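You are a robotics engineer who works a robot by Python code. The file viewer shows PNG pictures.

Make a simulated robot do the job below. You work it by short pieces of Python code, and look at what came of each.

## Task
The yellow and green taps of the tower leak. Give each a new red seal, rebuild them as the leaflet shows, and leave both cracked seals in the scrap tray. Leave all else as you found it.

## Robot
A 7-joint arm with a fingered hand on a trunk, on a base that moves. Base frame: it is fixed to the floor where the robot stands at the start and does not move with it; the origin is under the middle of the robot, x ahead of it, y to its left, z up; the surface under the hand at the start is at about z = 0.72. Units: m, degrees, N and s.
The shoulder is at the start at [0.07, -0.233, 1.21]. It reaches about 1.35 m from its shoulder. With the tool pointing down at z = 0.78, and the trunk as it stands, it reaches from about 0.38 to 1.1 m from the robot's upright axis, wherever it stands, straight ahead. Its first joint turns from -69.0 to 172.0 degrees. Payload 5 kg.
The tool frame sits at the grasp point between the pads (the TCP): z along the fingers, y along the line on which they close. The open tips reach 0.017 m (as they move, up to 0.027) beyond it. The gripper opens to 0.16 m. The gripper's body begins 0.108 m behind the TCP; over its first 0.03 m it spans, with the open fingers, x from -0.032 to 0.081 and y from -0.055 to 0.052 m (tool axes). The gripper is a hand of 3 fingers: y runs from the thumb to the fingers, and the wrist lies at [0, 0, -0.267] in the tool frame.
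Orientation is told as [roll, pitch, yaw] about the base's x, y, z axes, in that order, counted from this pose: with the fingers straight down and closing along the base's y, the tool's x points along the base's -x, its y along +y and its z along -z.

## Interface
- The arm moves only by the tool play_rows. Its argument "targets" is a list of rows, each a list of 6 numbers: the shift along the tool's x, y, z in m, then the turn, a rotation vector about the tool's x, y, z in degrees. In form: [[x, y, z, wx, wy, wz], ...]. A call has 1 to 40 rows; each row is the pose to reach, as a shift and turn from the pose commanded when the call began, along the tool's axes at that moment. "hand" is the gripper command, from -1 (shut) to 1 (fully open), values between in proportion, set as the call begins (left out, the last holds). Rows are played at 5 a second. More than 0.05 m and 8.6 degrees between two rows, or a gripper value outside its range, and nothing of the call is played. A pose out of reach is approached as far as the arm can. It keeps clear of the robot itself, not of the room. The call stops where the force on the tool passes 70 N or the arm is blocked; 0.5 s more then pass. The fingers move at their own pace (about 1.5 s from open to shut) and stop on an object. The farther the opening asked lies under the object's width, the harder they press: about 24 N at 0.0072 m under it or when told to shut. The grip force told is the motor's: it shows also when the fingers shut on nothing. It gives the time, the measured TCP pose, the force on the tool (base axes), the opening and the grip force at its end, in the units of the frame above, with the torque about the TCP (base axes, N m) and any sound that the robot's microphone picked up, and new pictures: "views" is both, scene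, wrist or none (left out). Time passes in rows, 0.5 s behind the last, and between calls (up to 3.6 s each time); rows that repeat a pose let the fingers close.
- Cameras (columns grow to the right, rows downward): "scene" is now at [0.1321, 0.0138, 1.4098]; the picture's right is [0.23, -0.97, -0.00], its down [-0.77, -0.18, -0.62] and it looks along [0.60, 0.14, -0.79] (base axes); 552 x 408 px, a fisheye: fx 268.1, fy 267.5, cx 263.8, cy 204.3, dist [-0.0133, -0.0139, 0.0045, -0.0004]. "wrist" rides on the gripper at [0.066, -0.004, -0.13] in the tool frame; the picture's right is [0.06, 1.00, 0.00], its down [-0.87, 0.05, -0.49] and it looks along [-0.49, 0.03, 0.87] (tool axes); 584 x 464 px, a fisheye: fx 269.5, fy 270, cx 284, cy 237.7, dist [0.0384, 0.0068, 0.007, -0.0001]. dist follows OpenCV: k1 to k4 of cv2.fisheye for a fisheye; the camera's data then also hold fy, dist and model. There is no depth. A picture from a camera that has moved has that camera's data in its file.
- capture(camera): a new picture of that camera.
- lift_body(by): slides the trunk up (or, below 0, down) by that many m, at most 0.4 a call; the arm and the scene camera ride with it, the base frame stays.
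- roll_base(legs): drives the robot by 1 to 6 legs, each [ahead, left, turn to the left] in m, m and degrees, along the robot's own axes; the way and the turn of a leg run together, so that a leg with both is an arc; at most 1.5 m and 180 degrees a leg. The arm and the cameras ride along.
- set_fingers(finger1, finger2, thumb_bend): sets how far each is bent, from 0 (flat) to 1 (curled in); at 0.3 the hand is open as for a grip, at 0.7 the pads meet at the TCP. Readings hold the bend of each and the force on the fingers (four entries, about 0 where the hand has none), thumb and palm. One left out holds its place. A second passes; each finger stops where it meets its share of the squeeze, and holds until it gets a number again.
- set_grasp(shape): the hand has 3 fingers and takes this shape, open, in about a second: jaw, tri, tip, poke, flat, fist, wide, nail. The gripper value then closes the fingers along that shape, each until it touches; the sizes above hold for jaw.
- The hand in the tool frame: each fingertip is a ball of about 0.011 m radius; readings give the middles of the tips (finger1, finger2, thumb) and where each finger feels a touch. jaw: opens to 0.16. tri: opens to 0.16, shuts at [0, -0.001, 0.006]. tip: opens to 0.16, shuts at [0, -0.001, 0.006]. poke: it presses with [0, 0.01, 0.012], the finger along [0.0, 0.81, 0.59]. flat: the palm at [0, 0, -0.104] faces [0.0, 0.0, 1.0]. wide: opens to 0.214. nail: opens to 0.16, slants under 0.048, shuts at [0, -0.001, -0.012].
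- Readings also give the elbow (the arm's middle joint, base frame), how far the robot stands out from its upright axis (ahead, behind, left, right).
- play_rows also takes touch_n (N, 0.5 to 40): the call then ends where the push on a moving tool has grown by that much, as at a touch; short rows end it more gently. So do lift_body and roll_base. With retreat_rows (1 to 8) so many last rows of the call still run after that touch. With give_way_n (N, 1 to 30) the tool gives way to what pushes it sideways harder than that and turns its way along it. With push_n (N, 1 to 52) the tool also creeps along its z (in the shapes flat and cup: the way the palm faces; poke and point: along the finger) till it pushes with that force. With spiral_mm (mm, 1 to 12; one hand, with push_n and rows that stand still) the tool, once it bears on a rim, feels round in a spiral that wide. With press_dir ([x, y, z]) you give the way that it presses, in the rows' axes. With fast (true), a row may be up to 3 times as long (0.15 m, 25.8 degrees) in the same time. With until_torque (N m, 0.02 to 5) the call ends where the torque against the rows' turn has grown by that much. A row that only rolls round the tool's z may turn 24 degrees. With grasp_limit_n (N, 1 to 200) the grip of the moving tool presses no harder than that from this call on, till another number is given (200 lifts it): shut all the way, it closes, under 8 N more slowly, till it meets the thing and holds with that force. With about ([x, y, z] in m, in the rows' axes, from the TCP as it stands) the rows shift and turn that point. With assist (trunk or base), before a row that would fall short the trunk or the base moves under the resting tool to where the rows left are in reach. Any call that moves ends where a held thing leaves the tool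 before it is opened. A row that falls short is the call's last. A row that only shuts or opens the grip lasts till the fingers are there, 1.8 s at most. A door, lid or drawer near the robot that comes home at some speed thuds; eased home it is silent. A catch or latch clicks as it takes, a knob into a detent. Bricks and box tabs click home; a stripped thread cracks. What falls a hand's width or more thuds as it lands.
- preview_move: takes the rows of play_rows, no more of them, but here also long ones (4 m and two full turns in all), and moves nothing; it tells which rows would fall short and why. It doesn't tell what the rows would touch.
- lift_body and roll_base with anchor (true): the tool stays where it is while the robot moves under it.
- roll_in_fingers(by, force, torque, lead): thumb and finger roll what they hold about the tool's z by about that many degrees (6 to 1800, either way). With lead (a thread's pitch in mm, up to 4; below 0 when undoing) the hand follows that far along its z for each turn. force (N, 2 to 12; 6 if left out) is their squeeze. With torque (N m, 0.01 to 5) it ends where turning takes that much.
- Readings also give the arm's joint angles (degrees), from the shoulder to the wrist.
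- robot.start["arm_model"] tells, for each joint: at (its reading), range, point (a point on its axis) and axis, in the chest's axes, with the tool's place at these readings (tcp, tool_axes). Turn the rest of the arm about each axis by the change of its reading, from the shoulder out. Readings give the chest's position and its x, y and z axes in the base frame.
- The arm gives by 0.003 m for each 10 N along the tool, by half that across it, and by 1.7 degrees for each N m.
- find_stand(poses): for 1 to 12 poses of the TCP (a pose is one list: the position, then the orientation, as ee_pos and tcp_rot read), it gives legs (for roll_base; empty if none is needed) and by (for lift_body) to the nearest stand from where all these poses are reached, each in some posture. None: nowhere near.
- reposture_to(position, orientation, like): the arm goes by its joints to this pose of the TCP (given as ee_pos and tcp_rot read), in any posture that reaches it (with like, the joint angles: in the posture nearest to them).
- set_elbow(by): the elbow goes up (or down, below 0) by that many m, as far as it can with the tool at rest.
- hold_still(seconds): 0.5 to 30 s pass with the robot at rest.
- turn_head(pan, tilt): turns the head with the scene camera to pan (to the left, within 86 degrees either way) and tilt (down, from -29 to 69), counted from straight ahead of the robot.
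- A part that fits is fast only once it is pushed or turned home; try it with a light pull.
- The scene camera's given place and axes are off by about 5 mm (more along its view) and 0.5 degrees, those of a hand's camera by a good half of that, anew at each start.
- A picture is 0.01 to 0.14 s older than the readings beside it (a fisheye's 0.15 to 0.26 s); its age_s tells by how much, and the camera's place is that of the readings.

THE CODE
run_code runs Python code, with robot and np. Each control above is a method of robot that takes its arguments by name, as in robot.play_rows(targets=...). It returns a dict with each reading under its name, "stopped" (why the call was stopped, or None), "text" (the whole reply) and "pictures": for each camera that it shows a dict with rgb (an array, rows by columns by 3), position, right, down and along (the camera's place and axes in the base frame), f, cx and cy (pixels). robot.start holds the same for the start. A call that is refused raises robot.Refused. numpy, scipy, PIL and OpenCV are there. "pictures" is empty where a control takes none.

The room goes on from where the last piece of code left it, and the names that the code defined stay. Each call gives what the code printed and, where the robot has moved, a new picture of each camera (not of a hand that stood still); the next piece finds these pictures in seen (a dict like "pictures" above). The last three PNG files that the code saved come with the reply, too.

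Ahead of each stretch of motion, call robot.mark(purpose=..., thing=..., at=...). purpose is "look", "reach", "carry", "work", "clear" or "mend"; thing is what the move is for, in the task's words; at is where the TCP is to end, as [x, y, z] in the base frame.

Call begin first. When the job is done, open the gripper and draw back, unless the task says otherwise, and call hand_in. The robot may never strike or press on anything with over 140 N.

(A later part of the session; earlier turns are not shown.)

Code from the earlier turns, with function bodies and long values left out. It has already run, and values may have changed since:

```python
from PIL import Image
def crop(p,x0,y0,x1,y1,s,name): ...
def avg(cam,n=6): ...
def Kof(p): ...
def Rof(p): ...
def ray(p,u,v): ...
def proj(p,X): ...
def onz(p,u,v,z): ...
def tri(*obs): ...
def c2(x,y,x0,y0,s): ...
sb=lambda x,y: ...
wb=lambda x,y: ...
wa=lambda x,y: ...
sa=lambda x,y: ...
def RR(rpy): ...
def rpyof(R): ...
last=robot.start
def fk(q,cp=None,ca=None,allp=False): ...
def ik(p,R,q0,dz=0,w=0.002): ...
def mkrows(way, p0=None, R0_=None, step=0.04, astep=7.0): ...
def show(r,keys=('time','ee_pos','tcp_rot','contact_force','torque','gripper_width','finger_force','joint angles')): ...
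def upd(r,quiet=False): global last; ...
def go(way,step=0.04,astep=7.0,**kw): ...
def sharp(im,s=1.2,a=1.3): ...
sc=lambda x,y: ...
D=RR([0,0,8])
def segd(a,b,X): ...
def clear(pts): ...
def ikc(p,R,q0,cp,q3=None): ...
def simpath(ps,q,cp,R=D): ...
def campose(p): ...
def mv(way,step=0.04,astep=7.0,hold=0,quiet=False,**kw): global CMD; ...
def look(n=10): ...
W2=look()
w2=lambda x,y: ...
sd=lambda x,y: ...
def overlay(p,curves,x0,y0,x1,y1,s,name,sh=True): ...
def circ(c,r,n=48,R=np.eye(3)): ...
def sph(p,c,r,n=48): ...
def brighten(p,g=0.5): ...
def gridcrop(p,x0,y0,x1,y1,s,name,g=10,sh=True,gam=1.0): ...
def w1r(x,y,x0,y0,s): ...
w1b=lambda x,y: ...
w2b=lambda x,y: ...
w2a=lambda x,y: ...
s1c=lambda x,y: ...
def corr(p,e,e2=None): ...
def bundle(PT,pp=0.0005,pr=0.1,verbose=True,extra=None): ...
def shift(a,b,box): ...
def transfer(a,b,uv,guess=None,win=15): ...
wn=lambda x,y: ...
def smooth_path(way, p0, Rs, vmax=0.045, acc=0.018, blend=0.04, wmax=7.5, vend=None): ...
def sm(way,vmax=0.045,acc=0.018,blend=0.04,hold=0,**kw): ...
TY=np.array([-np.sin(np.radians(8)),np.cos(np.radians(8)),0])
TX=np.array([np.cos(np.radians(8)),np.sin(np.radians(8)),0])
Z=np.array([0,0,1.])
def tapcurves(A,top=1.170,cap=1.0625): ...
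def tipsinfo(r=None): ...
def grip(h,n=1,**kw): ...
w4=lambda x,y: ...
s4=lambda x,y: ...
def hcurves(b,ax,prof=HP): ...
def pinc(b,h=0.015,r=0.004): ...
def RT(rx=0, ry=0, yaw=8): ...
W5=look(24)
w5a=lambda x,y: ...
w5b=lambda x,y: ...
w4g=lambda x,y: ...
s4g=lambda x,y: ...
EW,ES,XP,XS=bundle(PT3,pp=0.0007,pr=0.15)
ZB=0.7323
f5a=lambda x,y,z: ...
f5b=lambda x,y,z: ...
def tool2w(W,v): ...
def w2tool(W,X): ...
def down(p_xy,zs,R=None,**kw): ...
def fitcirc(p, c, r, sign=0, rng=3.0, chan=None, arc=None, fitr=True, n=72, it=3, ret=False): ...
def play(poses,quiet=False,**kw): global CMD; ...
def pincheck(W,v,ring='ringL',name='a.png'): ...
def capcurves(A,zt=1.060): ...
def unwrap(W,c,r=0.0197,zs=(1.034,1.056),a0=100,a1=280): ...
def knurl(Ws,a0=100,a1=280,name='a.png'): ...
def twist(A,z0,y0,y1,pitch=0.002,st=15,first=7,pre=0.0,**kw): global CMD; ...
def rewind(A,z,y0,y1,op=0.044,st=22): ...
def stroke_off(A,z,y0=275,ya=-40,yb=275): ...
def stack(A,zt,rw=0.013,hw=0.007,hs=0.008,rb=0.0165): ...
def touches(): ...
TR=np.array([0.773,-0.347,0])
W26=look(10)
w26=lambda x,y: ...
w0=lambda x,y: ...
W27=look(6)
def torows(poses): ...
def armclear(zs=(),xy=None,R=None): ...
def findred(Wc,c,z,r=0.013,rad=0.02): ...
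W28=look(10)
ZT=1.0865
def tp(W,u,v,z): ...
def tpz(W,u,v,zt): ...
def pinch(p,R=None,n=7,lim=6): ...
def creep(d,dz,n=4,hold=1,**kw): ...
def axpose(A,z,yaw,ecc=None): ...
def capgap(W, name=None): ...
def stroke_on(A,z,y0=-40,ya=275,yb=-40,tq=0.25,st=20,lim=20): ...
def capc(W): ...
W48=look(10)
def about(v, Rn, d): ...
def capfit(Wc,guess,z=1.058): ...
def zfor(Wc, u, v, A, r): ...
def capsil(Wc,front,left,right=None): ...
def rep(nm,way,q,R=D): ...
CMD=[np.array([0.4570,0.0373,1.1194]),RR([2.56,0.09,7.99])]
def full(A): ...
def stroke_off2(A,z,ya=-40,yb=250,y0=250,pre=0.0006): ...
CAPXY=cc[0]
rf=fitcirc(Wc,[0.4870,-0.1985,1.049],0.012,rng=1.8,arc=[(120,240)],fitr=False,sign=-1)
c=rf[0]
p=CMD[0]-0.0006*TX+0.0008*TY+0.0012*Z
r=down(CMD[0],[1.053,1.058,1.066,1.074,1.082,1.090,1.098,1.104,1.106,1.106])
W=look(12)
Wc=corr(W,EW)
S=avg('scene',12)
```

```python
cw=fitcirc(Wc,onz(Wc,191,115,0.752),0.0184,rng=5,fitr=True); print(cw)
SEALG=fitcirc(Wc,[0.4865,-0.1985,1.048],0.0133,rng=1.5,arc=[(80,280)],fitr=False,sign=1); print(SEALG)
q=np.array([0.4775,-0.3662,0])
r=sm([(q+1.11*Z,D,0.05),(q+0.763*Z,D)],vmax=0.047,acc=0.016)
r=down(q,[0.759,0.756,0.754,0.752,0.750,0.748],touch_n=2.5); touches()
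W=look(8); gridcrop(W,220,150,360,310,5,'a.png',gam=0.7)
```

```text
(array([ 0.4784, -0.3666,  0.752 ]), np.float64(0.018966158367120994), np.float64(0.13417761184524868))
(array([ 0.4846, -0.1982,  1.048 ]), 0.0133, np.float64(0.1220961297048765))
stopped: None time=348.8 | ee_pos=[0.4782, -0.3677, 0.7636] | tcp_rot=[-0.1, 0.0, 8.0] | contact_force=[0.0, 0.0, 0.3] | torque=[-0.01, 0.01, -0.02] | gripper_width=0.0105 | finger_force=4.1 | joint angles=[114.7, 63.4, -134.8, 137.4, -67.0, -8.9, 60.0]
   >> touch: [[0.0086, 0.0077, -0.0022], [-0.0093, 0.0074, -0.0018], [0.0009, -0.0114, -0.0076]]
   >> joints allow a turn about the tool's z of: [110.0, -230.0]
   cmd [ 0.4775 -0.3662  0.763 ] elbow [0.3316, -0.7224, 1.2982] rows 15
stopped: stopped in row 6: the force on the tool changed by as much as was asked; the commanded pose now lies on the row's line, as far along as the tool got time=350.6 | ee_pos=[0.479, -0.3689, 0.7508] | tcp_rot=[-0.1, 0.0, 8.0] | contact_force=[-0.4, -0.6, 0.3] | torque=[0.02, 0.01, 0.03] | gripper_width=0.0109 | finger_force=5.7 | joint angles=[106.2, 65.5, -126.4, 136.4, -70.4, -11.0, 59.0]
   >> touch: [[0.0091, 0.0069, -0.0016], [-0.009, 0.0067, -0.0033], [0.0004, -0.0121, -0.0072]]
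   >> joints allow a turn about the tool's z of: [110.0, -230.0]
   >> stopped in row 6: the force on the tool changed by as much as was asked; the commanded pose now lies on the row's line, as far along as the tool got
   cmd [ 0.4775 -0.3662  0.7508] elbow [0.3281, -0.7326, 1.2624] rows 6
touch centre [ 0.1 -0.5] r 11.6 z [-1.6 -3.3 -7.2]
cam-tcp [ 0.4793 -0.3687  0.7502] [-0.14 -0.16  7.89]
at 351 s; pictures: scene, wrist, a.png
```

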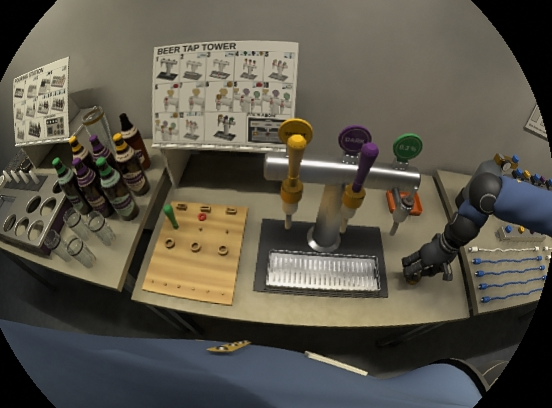

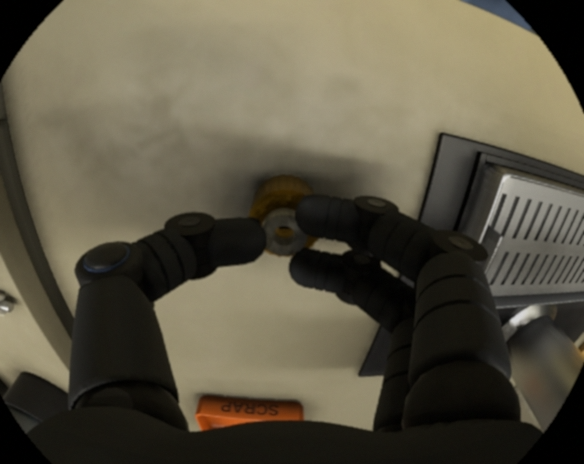

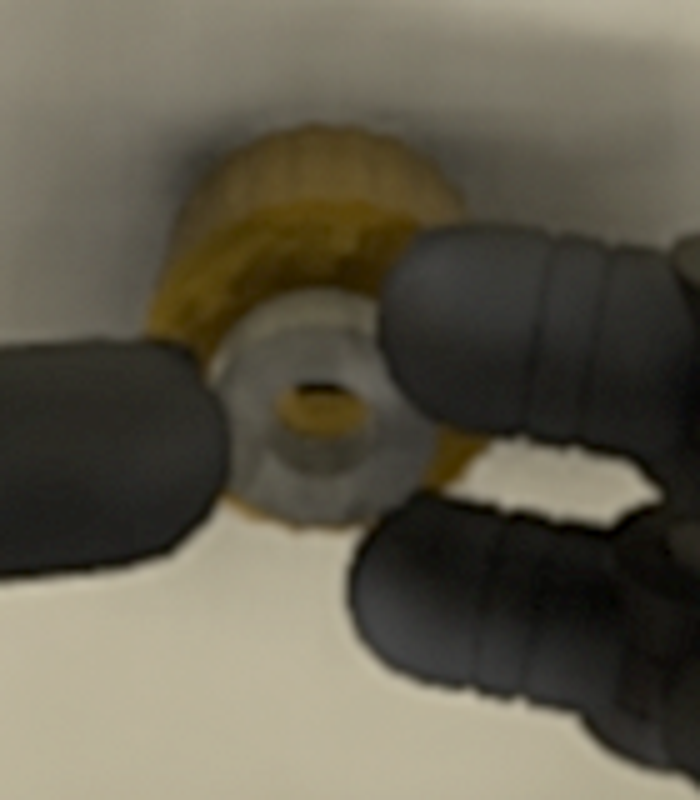

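```python
RPARK=CMD[0].copy(); WRP=W
p0=CMD[0].copy(); g=np.array([0.4858,-0.1982,0])
robot.mark(purpose="clear",thing="ring of the green tap",at=[p0[0],p0[1],0.80])
r=play([(p0+0.0005*Z,D),(p0+0.002*Z,D)],hand=0.037/0.08-1,quiet=True); print(r['gripper_width'],r['touch'] if 'touch' in r else None)
robot.mark(purpose="reach",thing="cracked seal of the green tap",at=[g[0],g[1],1.0435])
ps=smooth_path([(np.array([p0[0],p0[1],1.125]),D,0.05),(g+1.125*Z,D,0.018),(g+1.0452*Z,D)],CMD[0],CMD[1],vmax=0.047,acc=0.012)
r=play(ps+[ps[-1]])
W=look(12); Wc=corr(W,EW)
sc=fitcirc(Wc,[0.486,-0.198,1.048],0.0133,rng=2,arc=[(0,360)],fitr=False); print(sc,w2tool(W,sc[0])*1000)
c=sc[0]; overlay(Wc,[np.r_[circ(c,0.0133),circ([c[0],c[1],ZT],0.0035,20)],circ([c[0],c[1],1.041],0.0133)],225,175,355,295,7,'a.png'); gridcrop(W,225,175,355,295,7,'b.png',gam=0.55)
```

```text
0.0347 None
stopped: None time=356.4 | ee_pos=[0.4866, -0.1993, 1.0475] | tcp_rot=[-0.1, 0.0, 8.0] | contact_force=[0.2, -0.6, -0.1] | torque=[0.0, 0.0, 0.02] | gripper_width=0.0347 | finger_force=0.1 | joint angles=[140.7, 42.9, -120.5, 141.7, -66.4, 27.0, 86.6]
   >> joints allow a turn about the tool's z of: [80.0, -250.0]
   cmd [ 0.4858 -0.1982  1.0452] elbow [0.3557, -0.5934, 1.5358] rows 19
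cam-tcp [ 0.4854 -0.1994  1.0459] [-0.09 -0.1   7.8 ]
(array([ 0.487 , -0.1995,  1.048 ]), 0.0133, np.float64(0.19845123785057928)) [-1.5317 -0.3293 -2.0836]
at 356 s; pictures: scene, wrist, a.png, b.png
```

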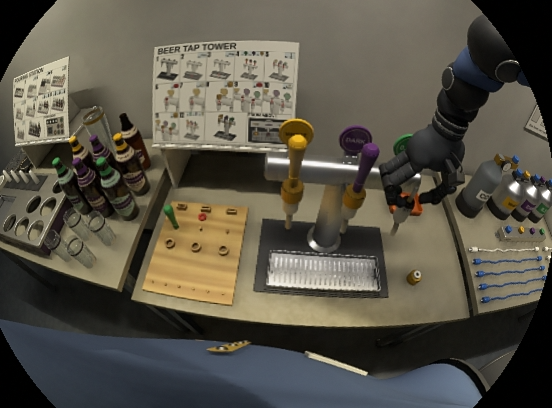

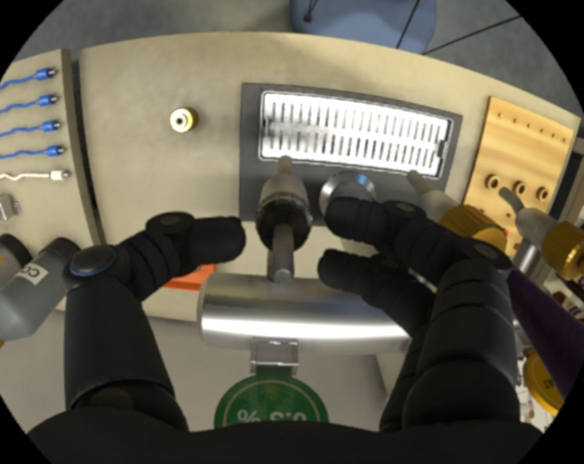

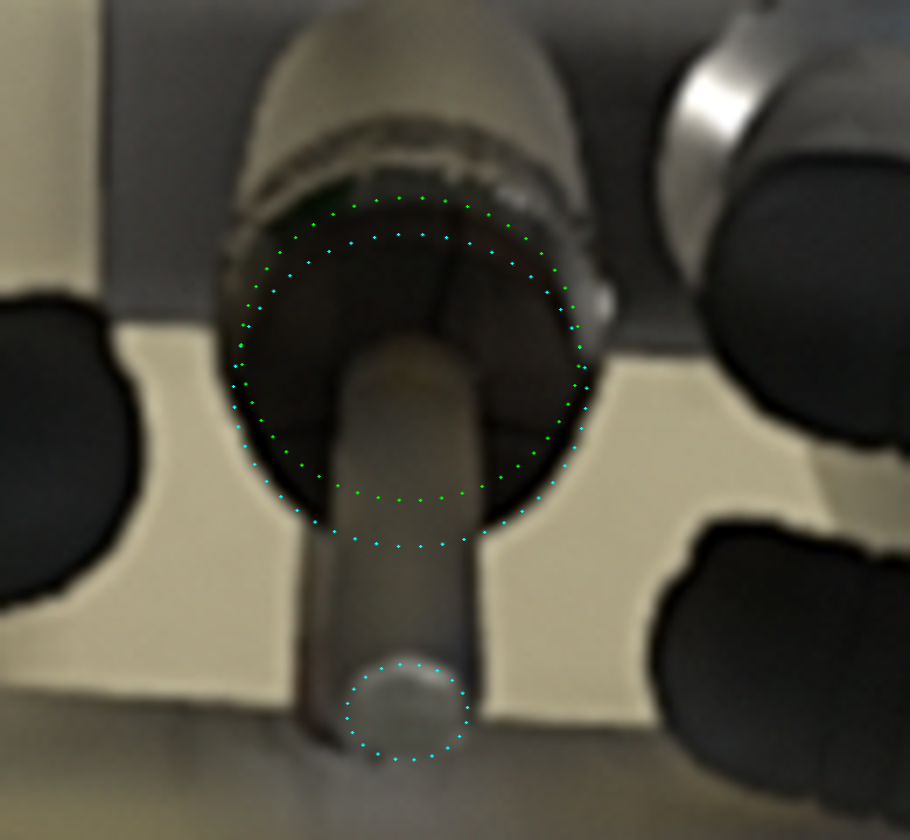

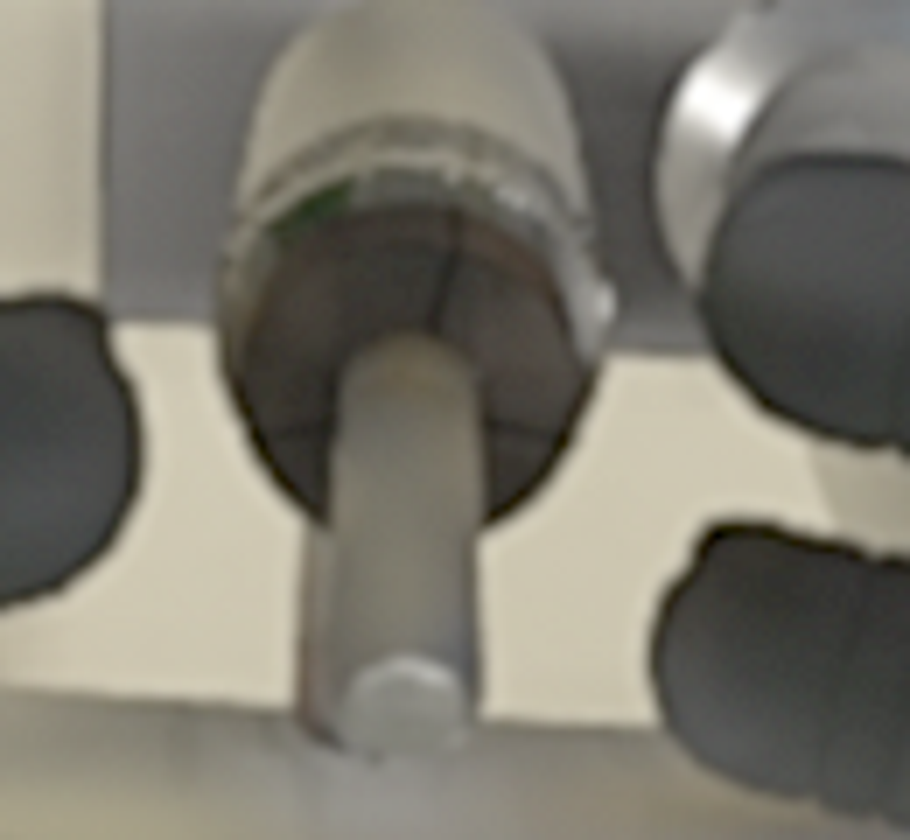

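```python
r=creep(0.0012*TX-0.0003*TY,-0.003,n=3,hold=0); print(r['ee_pos'],CMD[0])
dz=1.0433-r['ee_pos'][2]
if abs(dz)<0.0022:
    r=pinch(CMD[0]+(dz*0.8 if abs(dz)>0.0008 else 0)*Z); print(r['ee_pos'],CMD[0])
```

```text
[0.4877, -0.2003, 1.0429] [ 0.487  -0.1983  1.0422]
width 0.0134 force 4.0 [0.1, 0.4, 1.2]
tips [[0.0149, 0.018, -0.0106], [-0.0147, 0.0138, -0.0115], [0.0002, -0.021, -0.0134]] forces [3.8, 0.8, 0.0, 0.0, 3.9, 0.0] bend [0.71, 0.73, 0.56] | centre(tool,mm) [2.3 0.5] R 21.6
touch centre [2.7 0.1] r 13.6 z [-1.2 -1.9 -4.2]
[0.4894, -0.198, 1.0435] [ 0.487  -0.1983  1.0422]
at 360 s; pictures: scene, wrist
```

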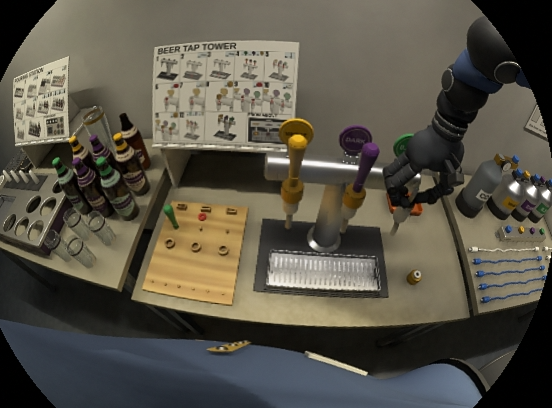

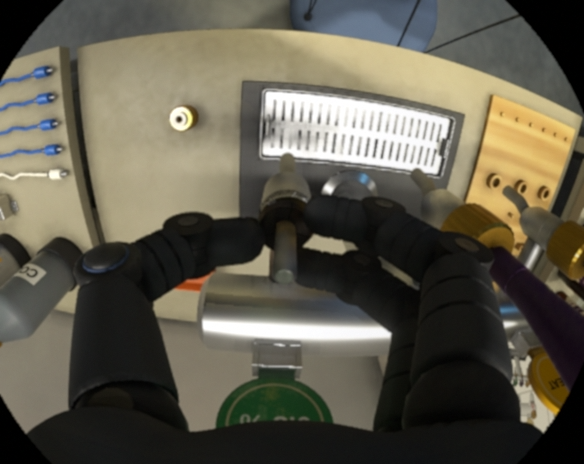

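```python
robot.mark(purpose="carry",thing="cracked seal of the green tap",at=[TR[0],TR[1]-0.02,0.742])
r=down(CMD[0]+[0.0012,0,0],[1.045,1.050,1.058,1.066,1.074,1.082,1.090,1.098,1.104,1.106,1.106]); tipsinfo(); touches()
W=look(12); Wc=corr(W,EW); gridcrop(W,235,150,345,280,7,'a.png',gam=0.55)
print(W['tcp'])
W26s=W26; gridcrop(W26,180,120,400,300,4,'b.png',gam=0.7); gridcrop(W27,130,100,430,340,3,'c.png',gam=0.7)
```

```text
stopped: None time=362.1 | ee_pos=[0.4893, -0.1989, 1.1064] | tcp_rot=[-0.1, 0.0, 8.0] | contact_force=[0.3, -1.0, 0.2] | torque=[-0.01, -0.02, 0.0] | gripper_width=0.0134 | finger_force=4.2 | joint angles=[145.8, 43.2, -118.4, 139.0, -68.8, 34.6, 84.2]
   >> touch: [[0.0091, 0.0118, -0.001], [-0.0091, 0.0066, -0.0018], [0.0025, -0.0123, -0.0032]]
   >> joints allow a turn about the tool's z of: [80.0, -250.0]
   cmd [ 0.4882 -0.1983  1.106 ] elbow [0.3284, -0.5932, 1.5602] rows 11
tips [[0.0154, 0.019, -0.0106], [-0.0147, 0.0138, -0.0115], [0.0002, -0.021, -0.0134]] forces [4.4, 1.2, 0.1, 0.0, 4.7, 0.0] bend [0.71, 0.73, 0.56] | centre(tool,mm) [3.  0.8] R 22.0
touch centre [2.4 0.7] r 13.0 z [-1.  -1.8 -3.2]
cam-tcp [ 0.4886 -0.1989  1.1053] [-0.12 -0.09  7.91]
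[ 0.4886 -0.1989  1.1053]
at 362 s; pictures: scene, wrist, a.png, b.png, c.png
```

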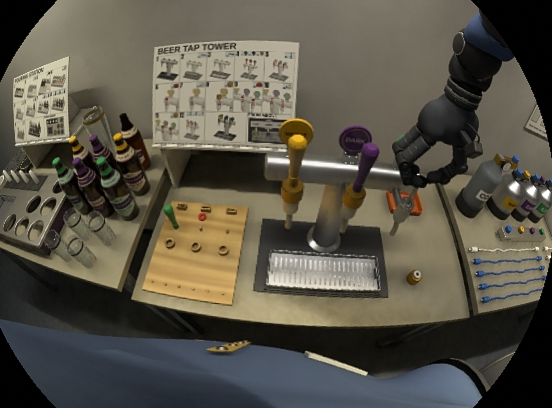

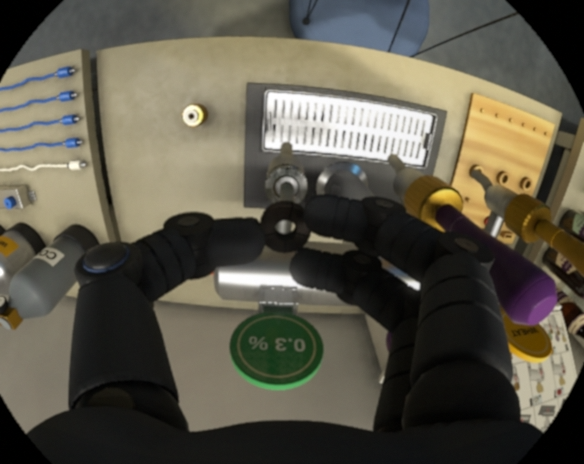

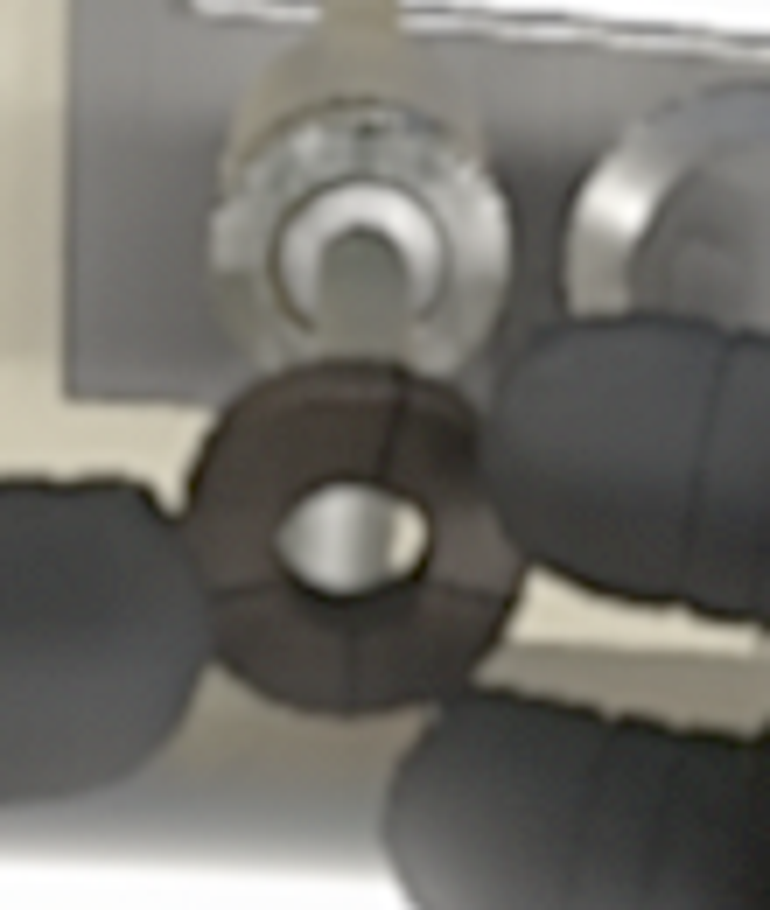

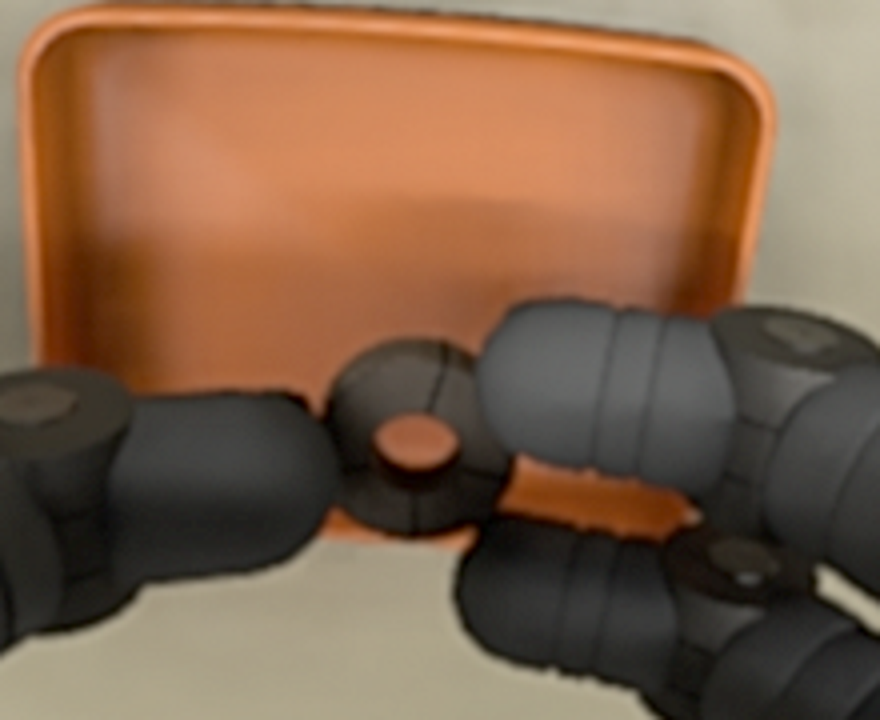

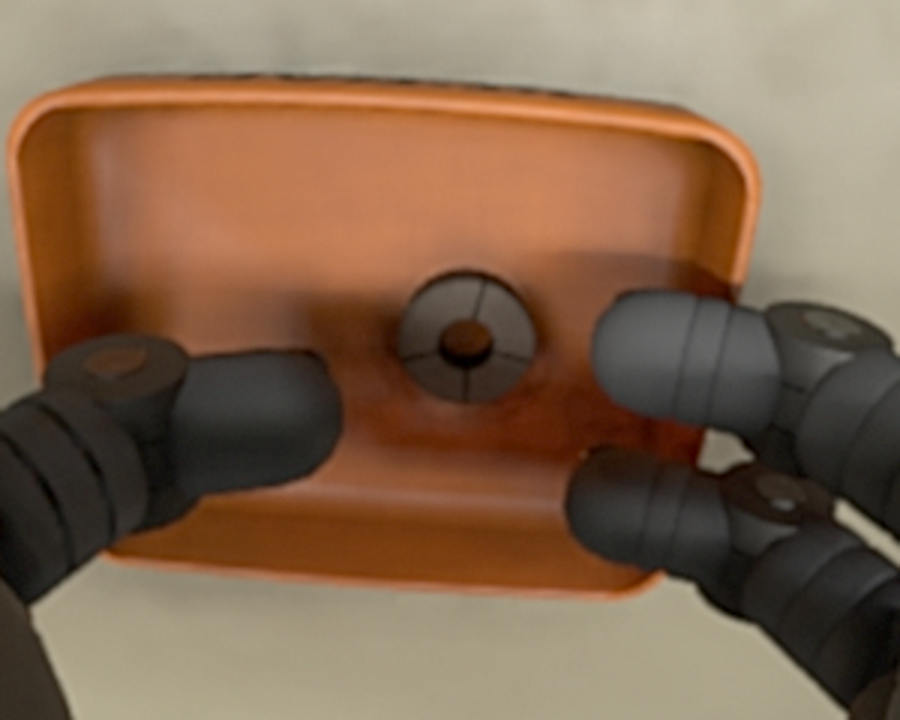

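```python
q=TR-0.023*TY
r=sm([(np.array([0.505,-0.372,1.125]),D,0.06),(np.array([q[0],q[1],0.93]),D,0.08),(q+0.757*Z,D)],vmax=0.047,acc=0.014)
r=down(q,[0.753,0.750,0.748],touch_n=2); touches()
```

```text
stopped: None time=366.3 | ee_pos=[0.7773, -0.3711, 0.7581] | tcp_rot=[-0.1, 0.0, 8.0] | contact_force=[-0.6, -0.1, 0.4] | torque=[0.02, 0.02, -0.02] | gripper_width=0.0135 | finger_force=2.9 | joint angles=[105.4, 45.6, -126.0, 98.0, -64.2, 6.8, 42.7]
   >> touch: [[0.0094, 0.0122, -0.003], -, [0.0015, -0.0123, -0.0037]]
   >> joints allow a turn about the tool's z of: [130.0, -220.0]
   cmd [ 0.7762 -0.3698  0.757 ] elbow [0.4749, -0.6123, 1.3019] rows 19
stopped: None time=367.2 | ee_pos=[0.7767, -0.3702, 0.7504] | tcp_rot=[-0.1, 0.0, 8.0] | contact_force=[0.4, -1.0, -1.5] | torque=[0.01, 0.01, 0.02] | gripper_width=0.0135 | finger_force=2.8 | joint angles=[104.7, 45.6, -126.0, 97.8, -63.7, 6.4, 42.6]
   >> touch: [[0.0088, 0.0115, -0.0025], [-0.0085, 0.0067, -0.0017], [0.0012, -0.014, -0.0038]]
   >> joints allow a turn about the tool's z of: [130.0, -220.0]
   cmd [ 0.7762 -0.3698  0.748 ] elbow [0.4748, -0.6128, 1.2987] rows 3
touch centre [ 2.8 -0.6] r 13.5 z [-2.5 -1.7 -3.8]
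at 367 s; pictures: scene, wrist
```

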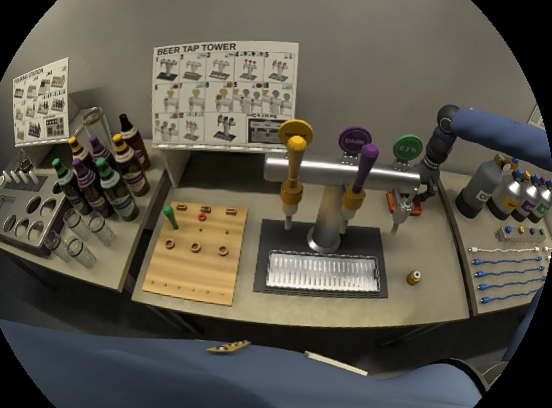

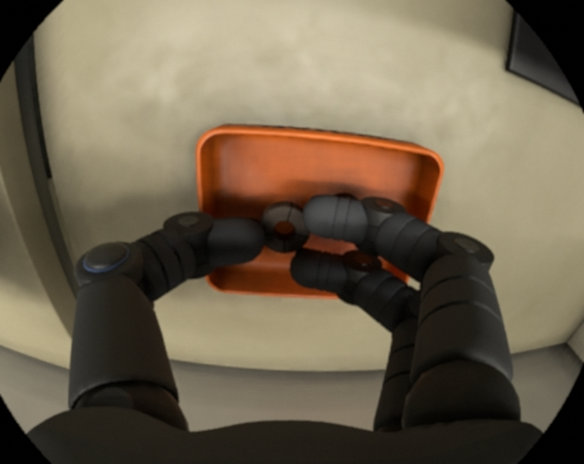

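```python
robot.mark(purpose="clear",thing="cracked seal of the green tap",at=list(CMD[0]))
r=play([(CMD[0],D)]*2,hand=0.04/0.08-1)
W=look(6); gridcrop(W,150,100,470,330,3,'a.png',gam=0.7)
print(XP)
Wq=corr(W28,EW); sa=np.array(XP['sealA']); print(proj(Wq,sa))
overlay(Wq,[circ(sa,0.0133)],0,100,300,330,4,'b.png')
Wq=corr(W48,EW); overlay(Wq,[circ(sa,0.0133)],100,100,400,330,4,'c.png')
```

```text
stopped: None time=368.8 | ee_pos=[0.7776, -0.3706, 0.7481] | tcp_rot=[-0.1, 0.0, 8.0] | contact_force=[0.0, -0.3, -0.4] | torque=[-0.03, -0.01, 0.01] | gripper_width=0.0386 | finger_force=0.1 | joint angles=[104.7, 45.6, -126.0, 97.7, -63.7, 6.4, 42.5]
   >> mean force: [-0.02, 0.18, -0.01]
   >> joints allow a turn about the tool's z of: [130.0, -220.0]
   cmd [ 0.7762 -0.3698  0.748 ] elbow [0.4759, -0.6136, 1.3005] rows 2
cam-tcp [ 0.7769 -0.3702  0.7478] [-0.21 -0.1   7.95]
{'lTL': array([0.7184, 0.1982, 1.0142]), 'lTR': array([0.7321, 0.0917, 1.0147]), 'lBR': array([0.6994, 0.0871, 0.9568]), 'lBL': array([0.6849, 0.1938, 0.9569]), 'r9': array([0.7677, 0.1808, 1.0956]), 'p9': array([0.7532, 0.2127, 1.0783]), 'g9': array([0.7544, 0.1835, 1.0725]), 'p10': array([0.764 , 0.1331, 1.0774]), 'g10': array([0.7644, 0.1034, 1.071 ]), 'lY': array([0.7004, 0.1746, 0.9768]), 'lP': array([0.7046, 0.1417, 0.9774]), 'lG': array([0.7088, 0.1086, 0.9771]), 'b8': array([0.7575, 0.2603, 1.0955]), 'bFR': array([0.3033, 0.1449, 0.7324]), 'bFL': array([0.2689, 0.4096, 0.7322]), 'bBR': array([0.6268, 0.1888, 0.7322]), 'bBL': array([0.5916, 0.4546, 0.7327]), 'mFR': array([ 0.4097, -0.282 ,  0.7271]), 'mFL': array([0.3593, 0.1018, 0.7269]), 'mBL': array([0.5991, 0.1321, 0.7271]), 'mBR': array([ 0.6496, -0.2511,  0.727 ]), 'tFL': array([0.2284, 0.4368, 0.721 ]), 'sealB': array([0.5027, 0.2092, 0.7408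]), 'sealA': array([0.5517, 0.3198, 0.7407]), 'ringR': array([0.454 , 0.2149, 0.7463]), 'ringM': array([0.443 , 0.2989, 0.7464]), 'ringL': array([0.4316, 0.3826, 0.7464]), 'Ycap': array([0.456 , 0.0388, 1.06  ]), 'Pcap': array([ 0.4725, -0.0794,  1.06  ]), 'Ptop': array([ 0.4722, -0.0794,  1.1679]), 'Gtop': array([ 0.4863, -0.1969,  1.1689]), 'Ytop': array([0.4557, 0.0387, 1.168 ]), 'Gcap': array([ 0.487 , -0.1971,  1.0601]), 'stemY': array([0.4563, 0.039 , 1.0863])}
[139.5927  68.9765]
at 369 s; pictures: scene, wrist, a.png, b.png, c.png
```

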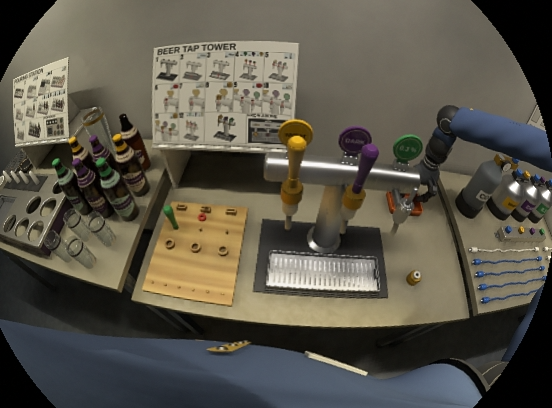

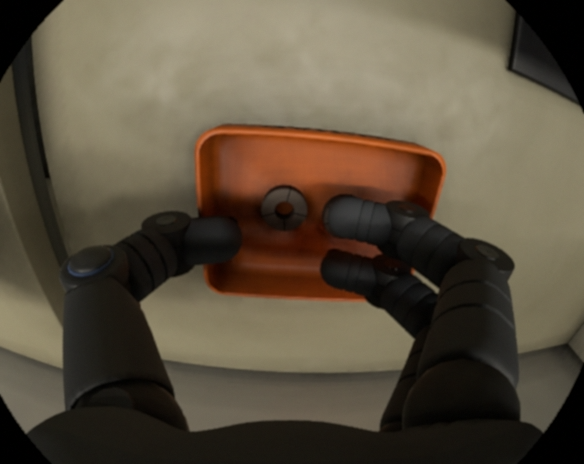

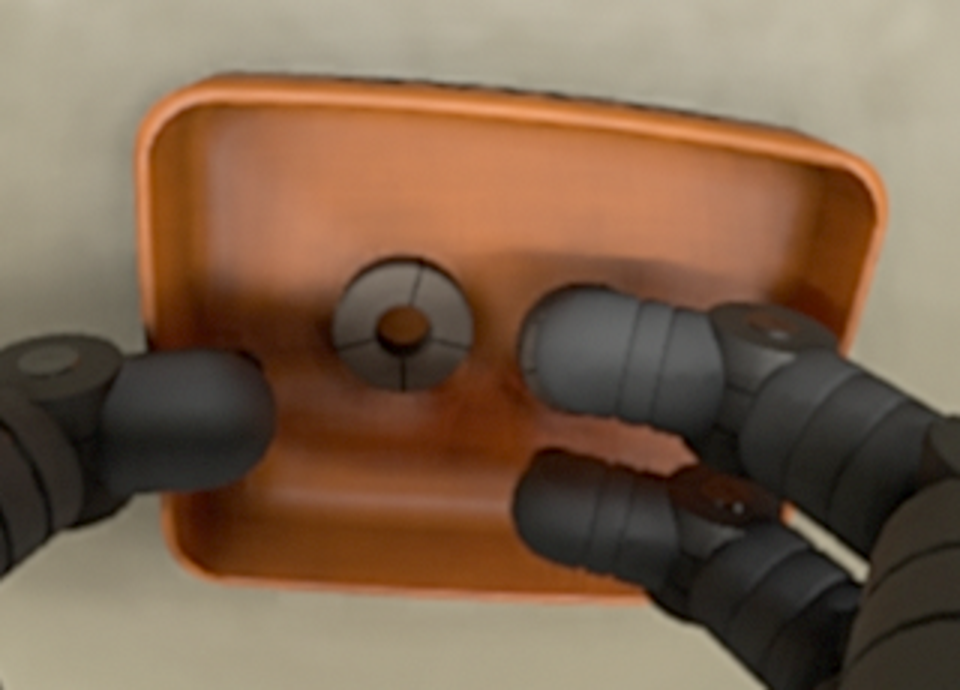

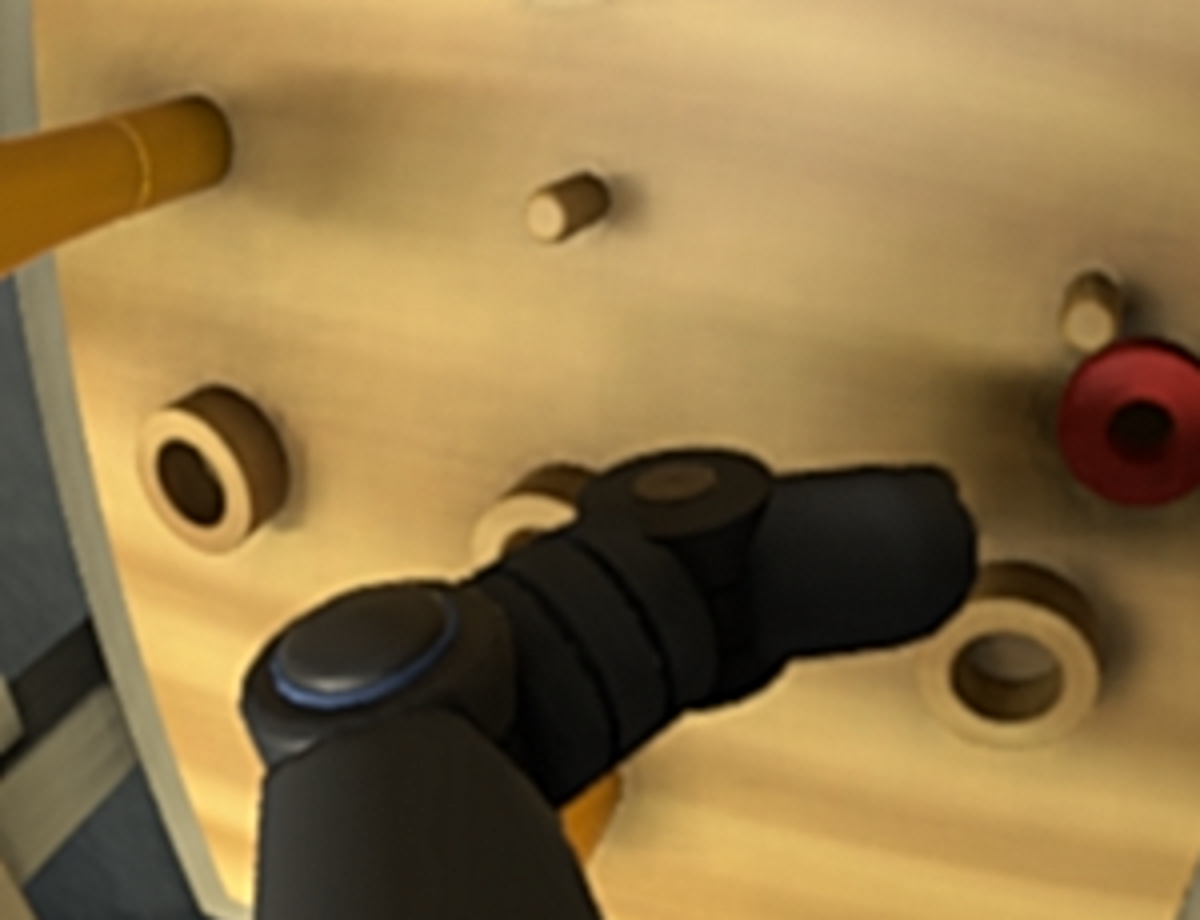

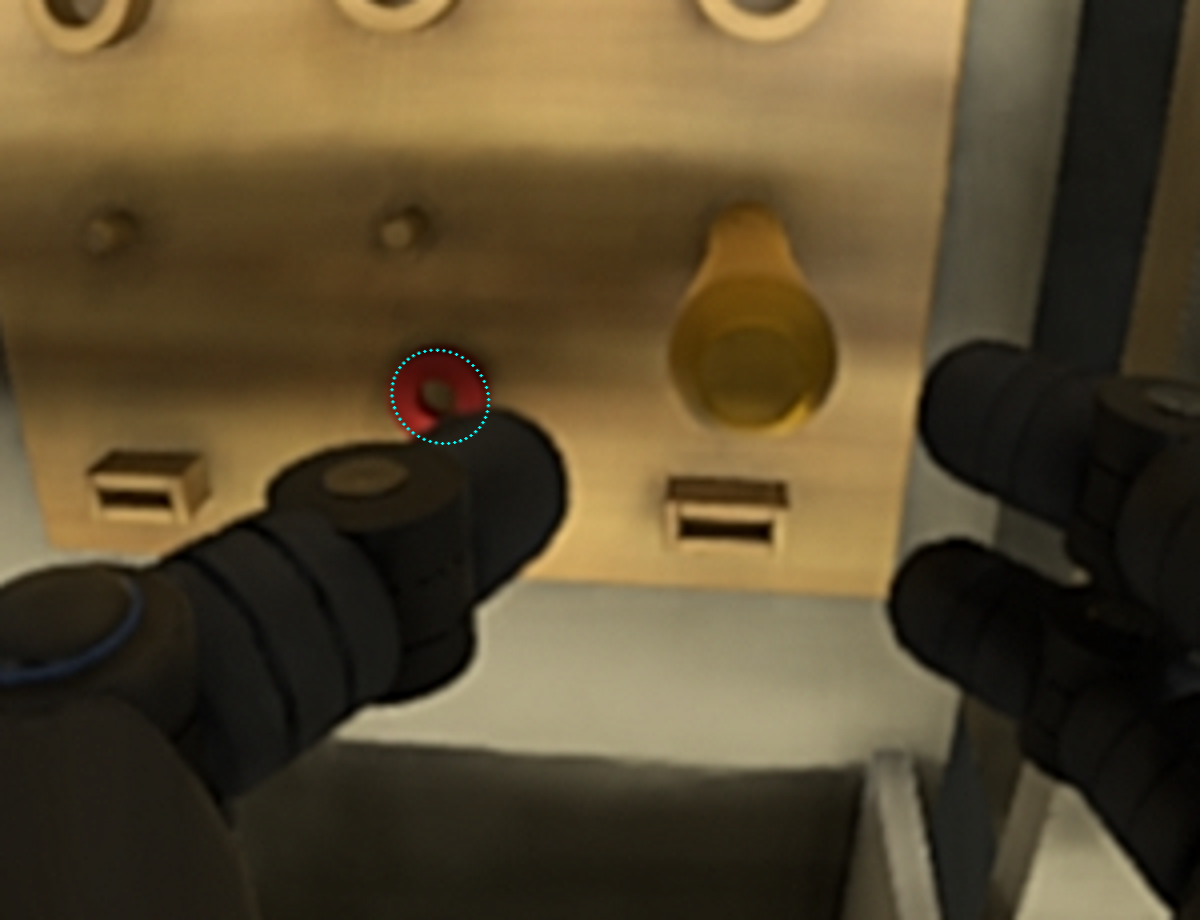

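```python
Wq=corr(W48,EW)
for nm,(x,y),z in [('slotL fl',(671,478),ZB),('slotL fr',(786,480),ZB),('slotR fl',(108,450),ZB),('slotR fr',(205,452),ZB),('panel',(900,755),0.722)]:
    X=onz(Wq,*c2(x,y,100,100,4),z); print(nm,X,((X-sa)@TX).round(4),((X-sa)@TY).round(4))
S=avg('scene',8); Sc=corr(S,ES)
gridcrop(S,130,110,320,250,6,'a.png',gam=0.8)
Image.fromarray(W48['rgb']).resize((1168,928),Image.BICUBIC).save('b.png')
Image.fromarray(W2['rgb']).resize((1168,928),Image.BICUBIC).save('c.png')
```

```text
slotL fl [0.5676 0.3845 0.7323] 0.0248 0.0619
slotL fr [0.562  0.4159 0.7323] 0.0236 0.0938
slotR fl [0.5896 0.2134 0.7323] 0.0227 -0.1106
slotR fr [0.5846 0.2471 0.7323] 0.0224 -0.0766
panel [0.6599 0.4781 0.722 ] 0.1292 0.1418
at 369 s; pictures: a.png, b.png, c.png
```

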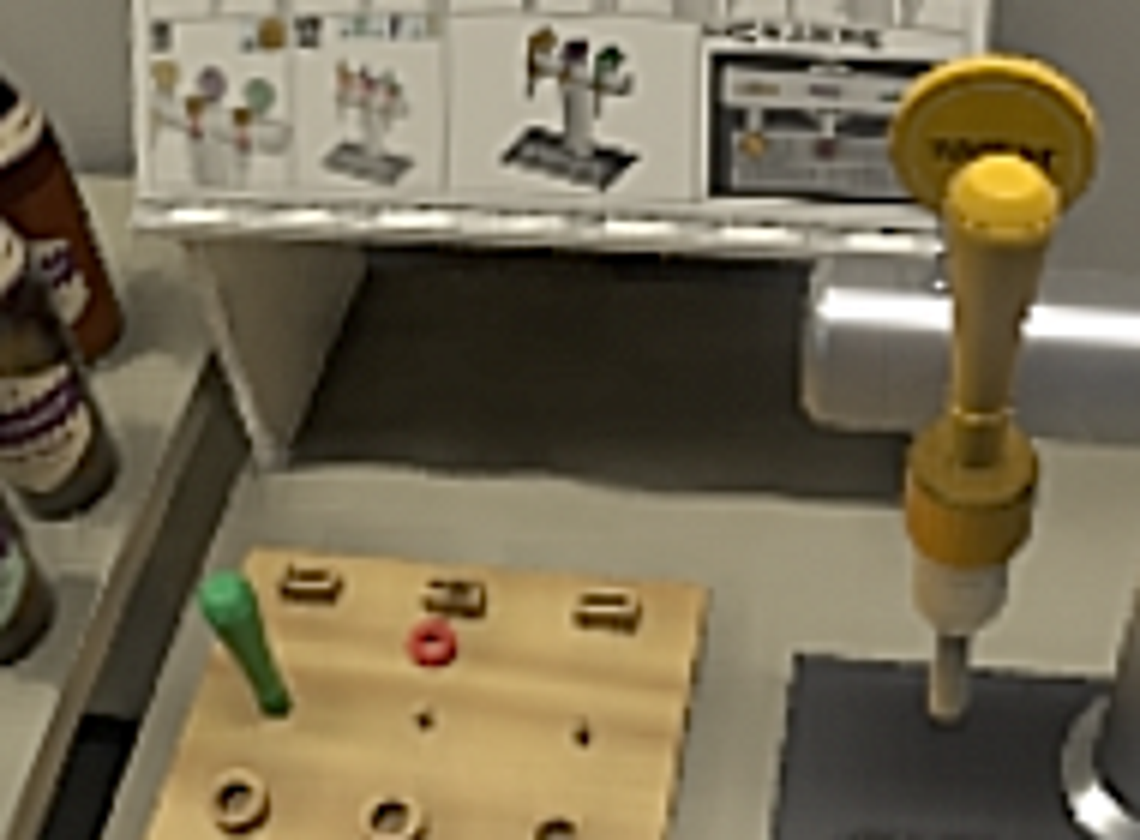

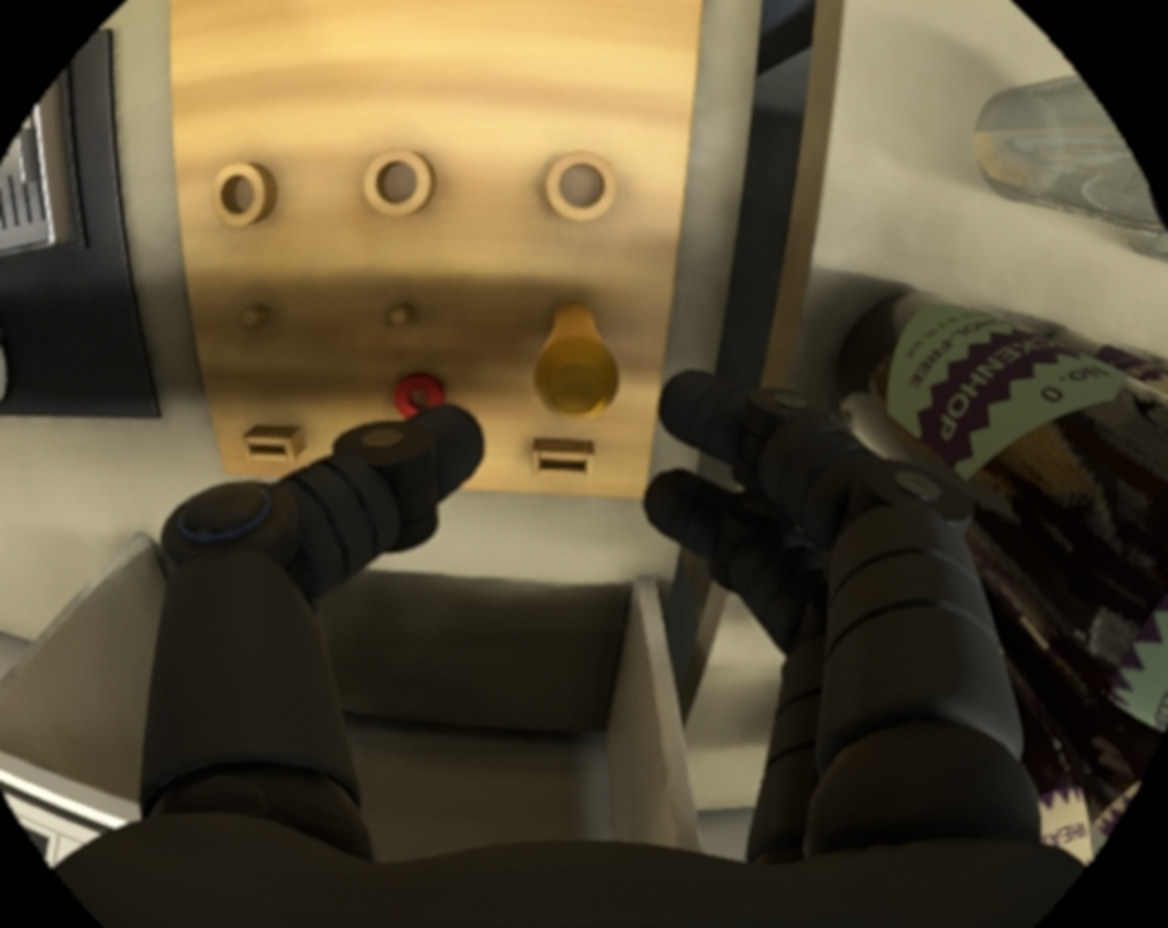

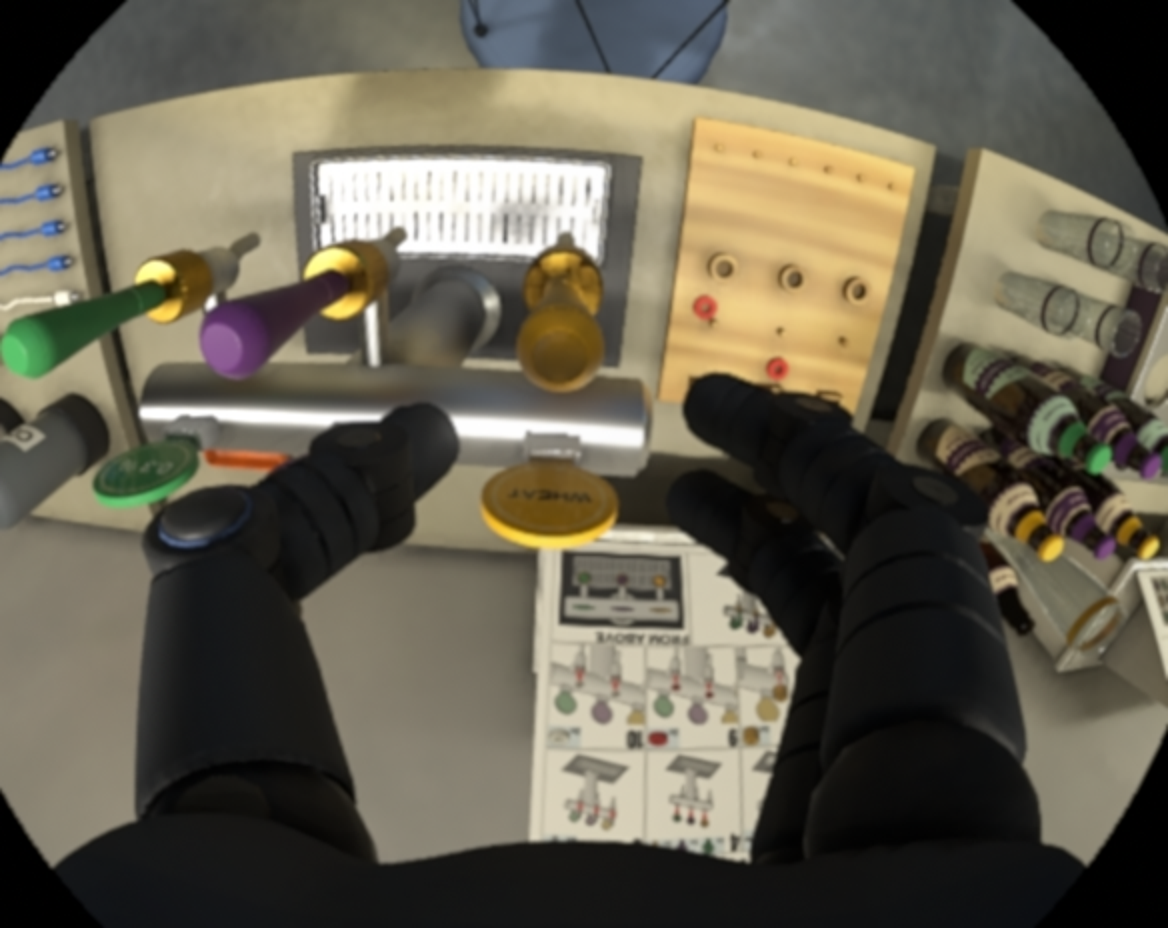

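```python
Wc=corr(W,EW)
def onplane(p,u,v,n,d):
    r_=ray(p,u,v); t=(d-p['position']@n)/(r_@n); return p['position']+t*r_
ex=W['R'][:,0]
for nm,uv,xs in [('thumb IP',(166,220),(0.011,0.014)),('thumb MCP',(88,262),(0.014,0.018)),('f1 IP',(405,210),(0.026,0.029)),('f1 MCP',(489,252),(0.029,0.033))]:
    print(nm,[(w2tool(W,onplane(Wc,*uv,ex,W['tcp']@ex+x))*1000).round(0) for x in xs])
print(last['fingertips'])
Wq=corr(W48,EW)
for y in (478,499): print(y,onplane(Wq,*c2(728,y,100,100,4),TX,sa@TX+0.024))
print('back top',(onz(Wq,*c2(728,553,100,100,4),0.748)-sa)@TX)
# ledge
def plane(p,u,v):
    r_=ray(p,u,v); n=np.cross(r_,TY); return n/np.linalg.norm(n),p['position']
for a,b in [((60,788),(550,245)),((60,805),(550,222))]:
    n1,c1=plane(Wq,a[0]/2,a[1]/2); n2,c2_=plane(Sc,*c2(*b,130,110,6))
    X=np.linalg.solve(np.array([n1,n2,TY]),[n1@c1,n2@c2_,sa@TY]); print('ledge',X,(X-sa)@TX)
gridcrop(W48,0,340,140,464,6,'a.png')
gridcrop(W,40,170,300,330,4.5,'b.png',gam=0.5)
S=avg('scene',4)
Wp=corr(W5,EW); Image.fromarray(W5['rgb']).resize((1168,928),Image.BICUBIC).save('c.png')
```

```text
thumb IP [array([ 11., -55., -21.]), array([ 14., -53., -27.])]
thumb MCP [array([ 14., -70., -62.]), array([ 18., -65., -67.])]
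f1 IP [array([ 26.,  50., -28.]), array([ 29.,  46., -36.])]
f1 MCP [array([ 29.,  66., -65.]), array([ 33.,  59., -72.])]
[[0.0155, 0.0303, -0.0118], [-0.015, 0.0297, -0.0122], [0.0004, -0.0321, -0.0125]]
478 [0.5647 0.4    0.7321]
499 [0.5647 0.4002 0.745 ]
back top 0.038813556646603464
ledge [0.6434 0.3326 0.9399] 0.09256408635019385
ledge [0.6559 0.3344 0.9434] 0.10519607017972023
at 369 s; pictures: a.png, b.png, c.png
```

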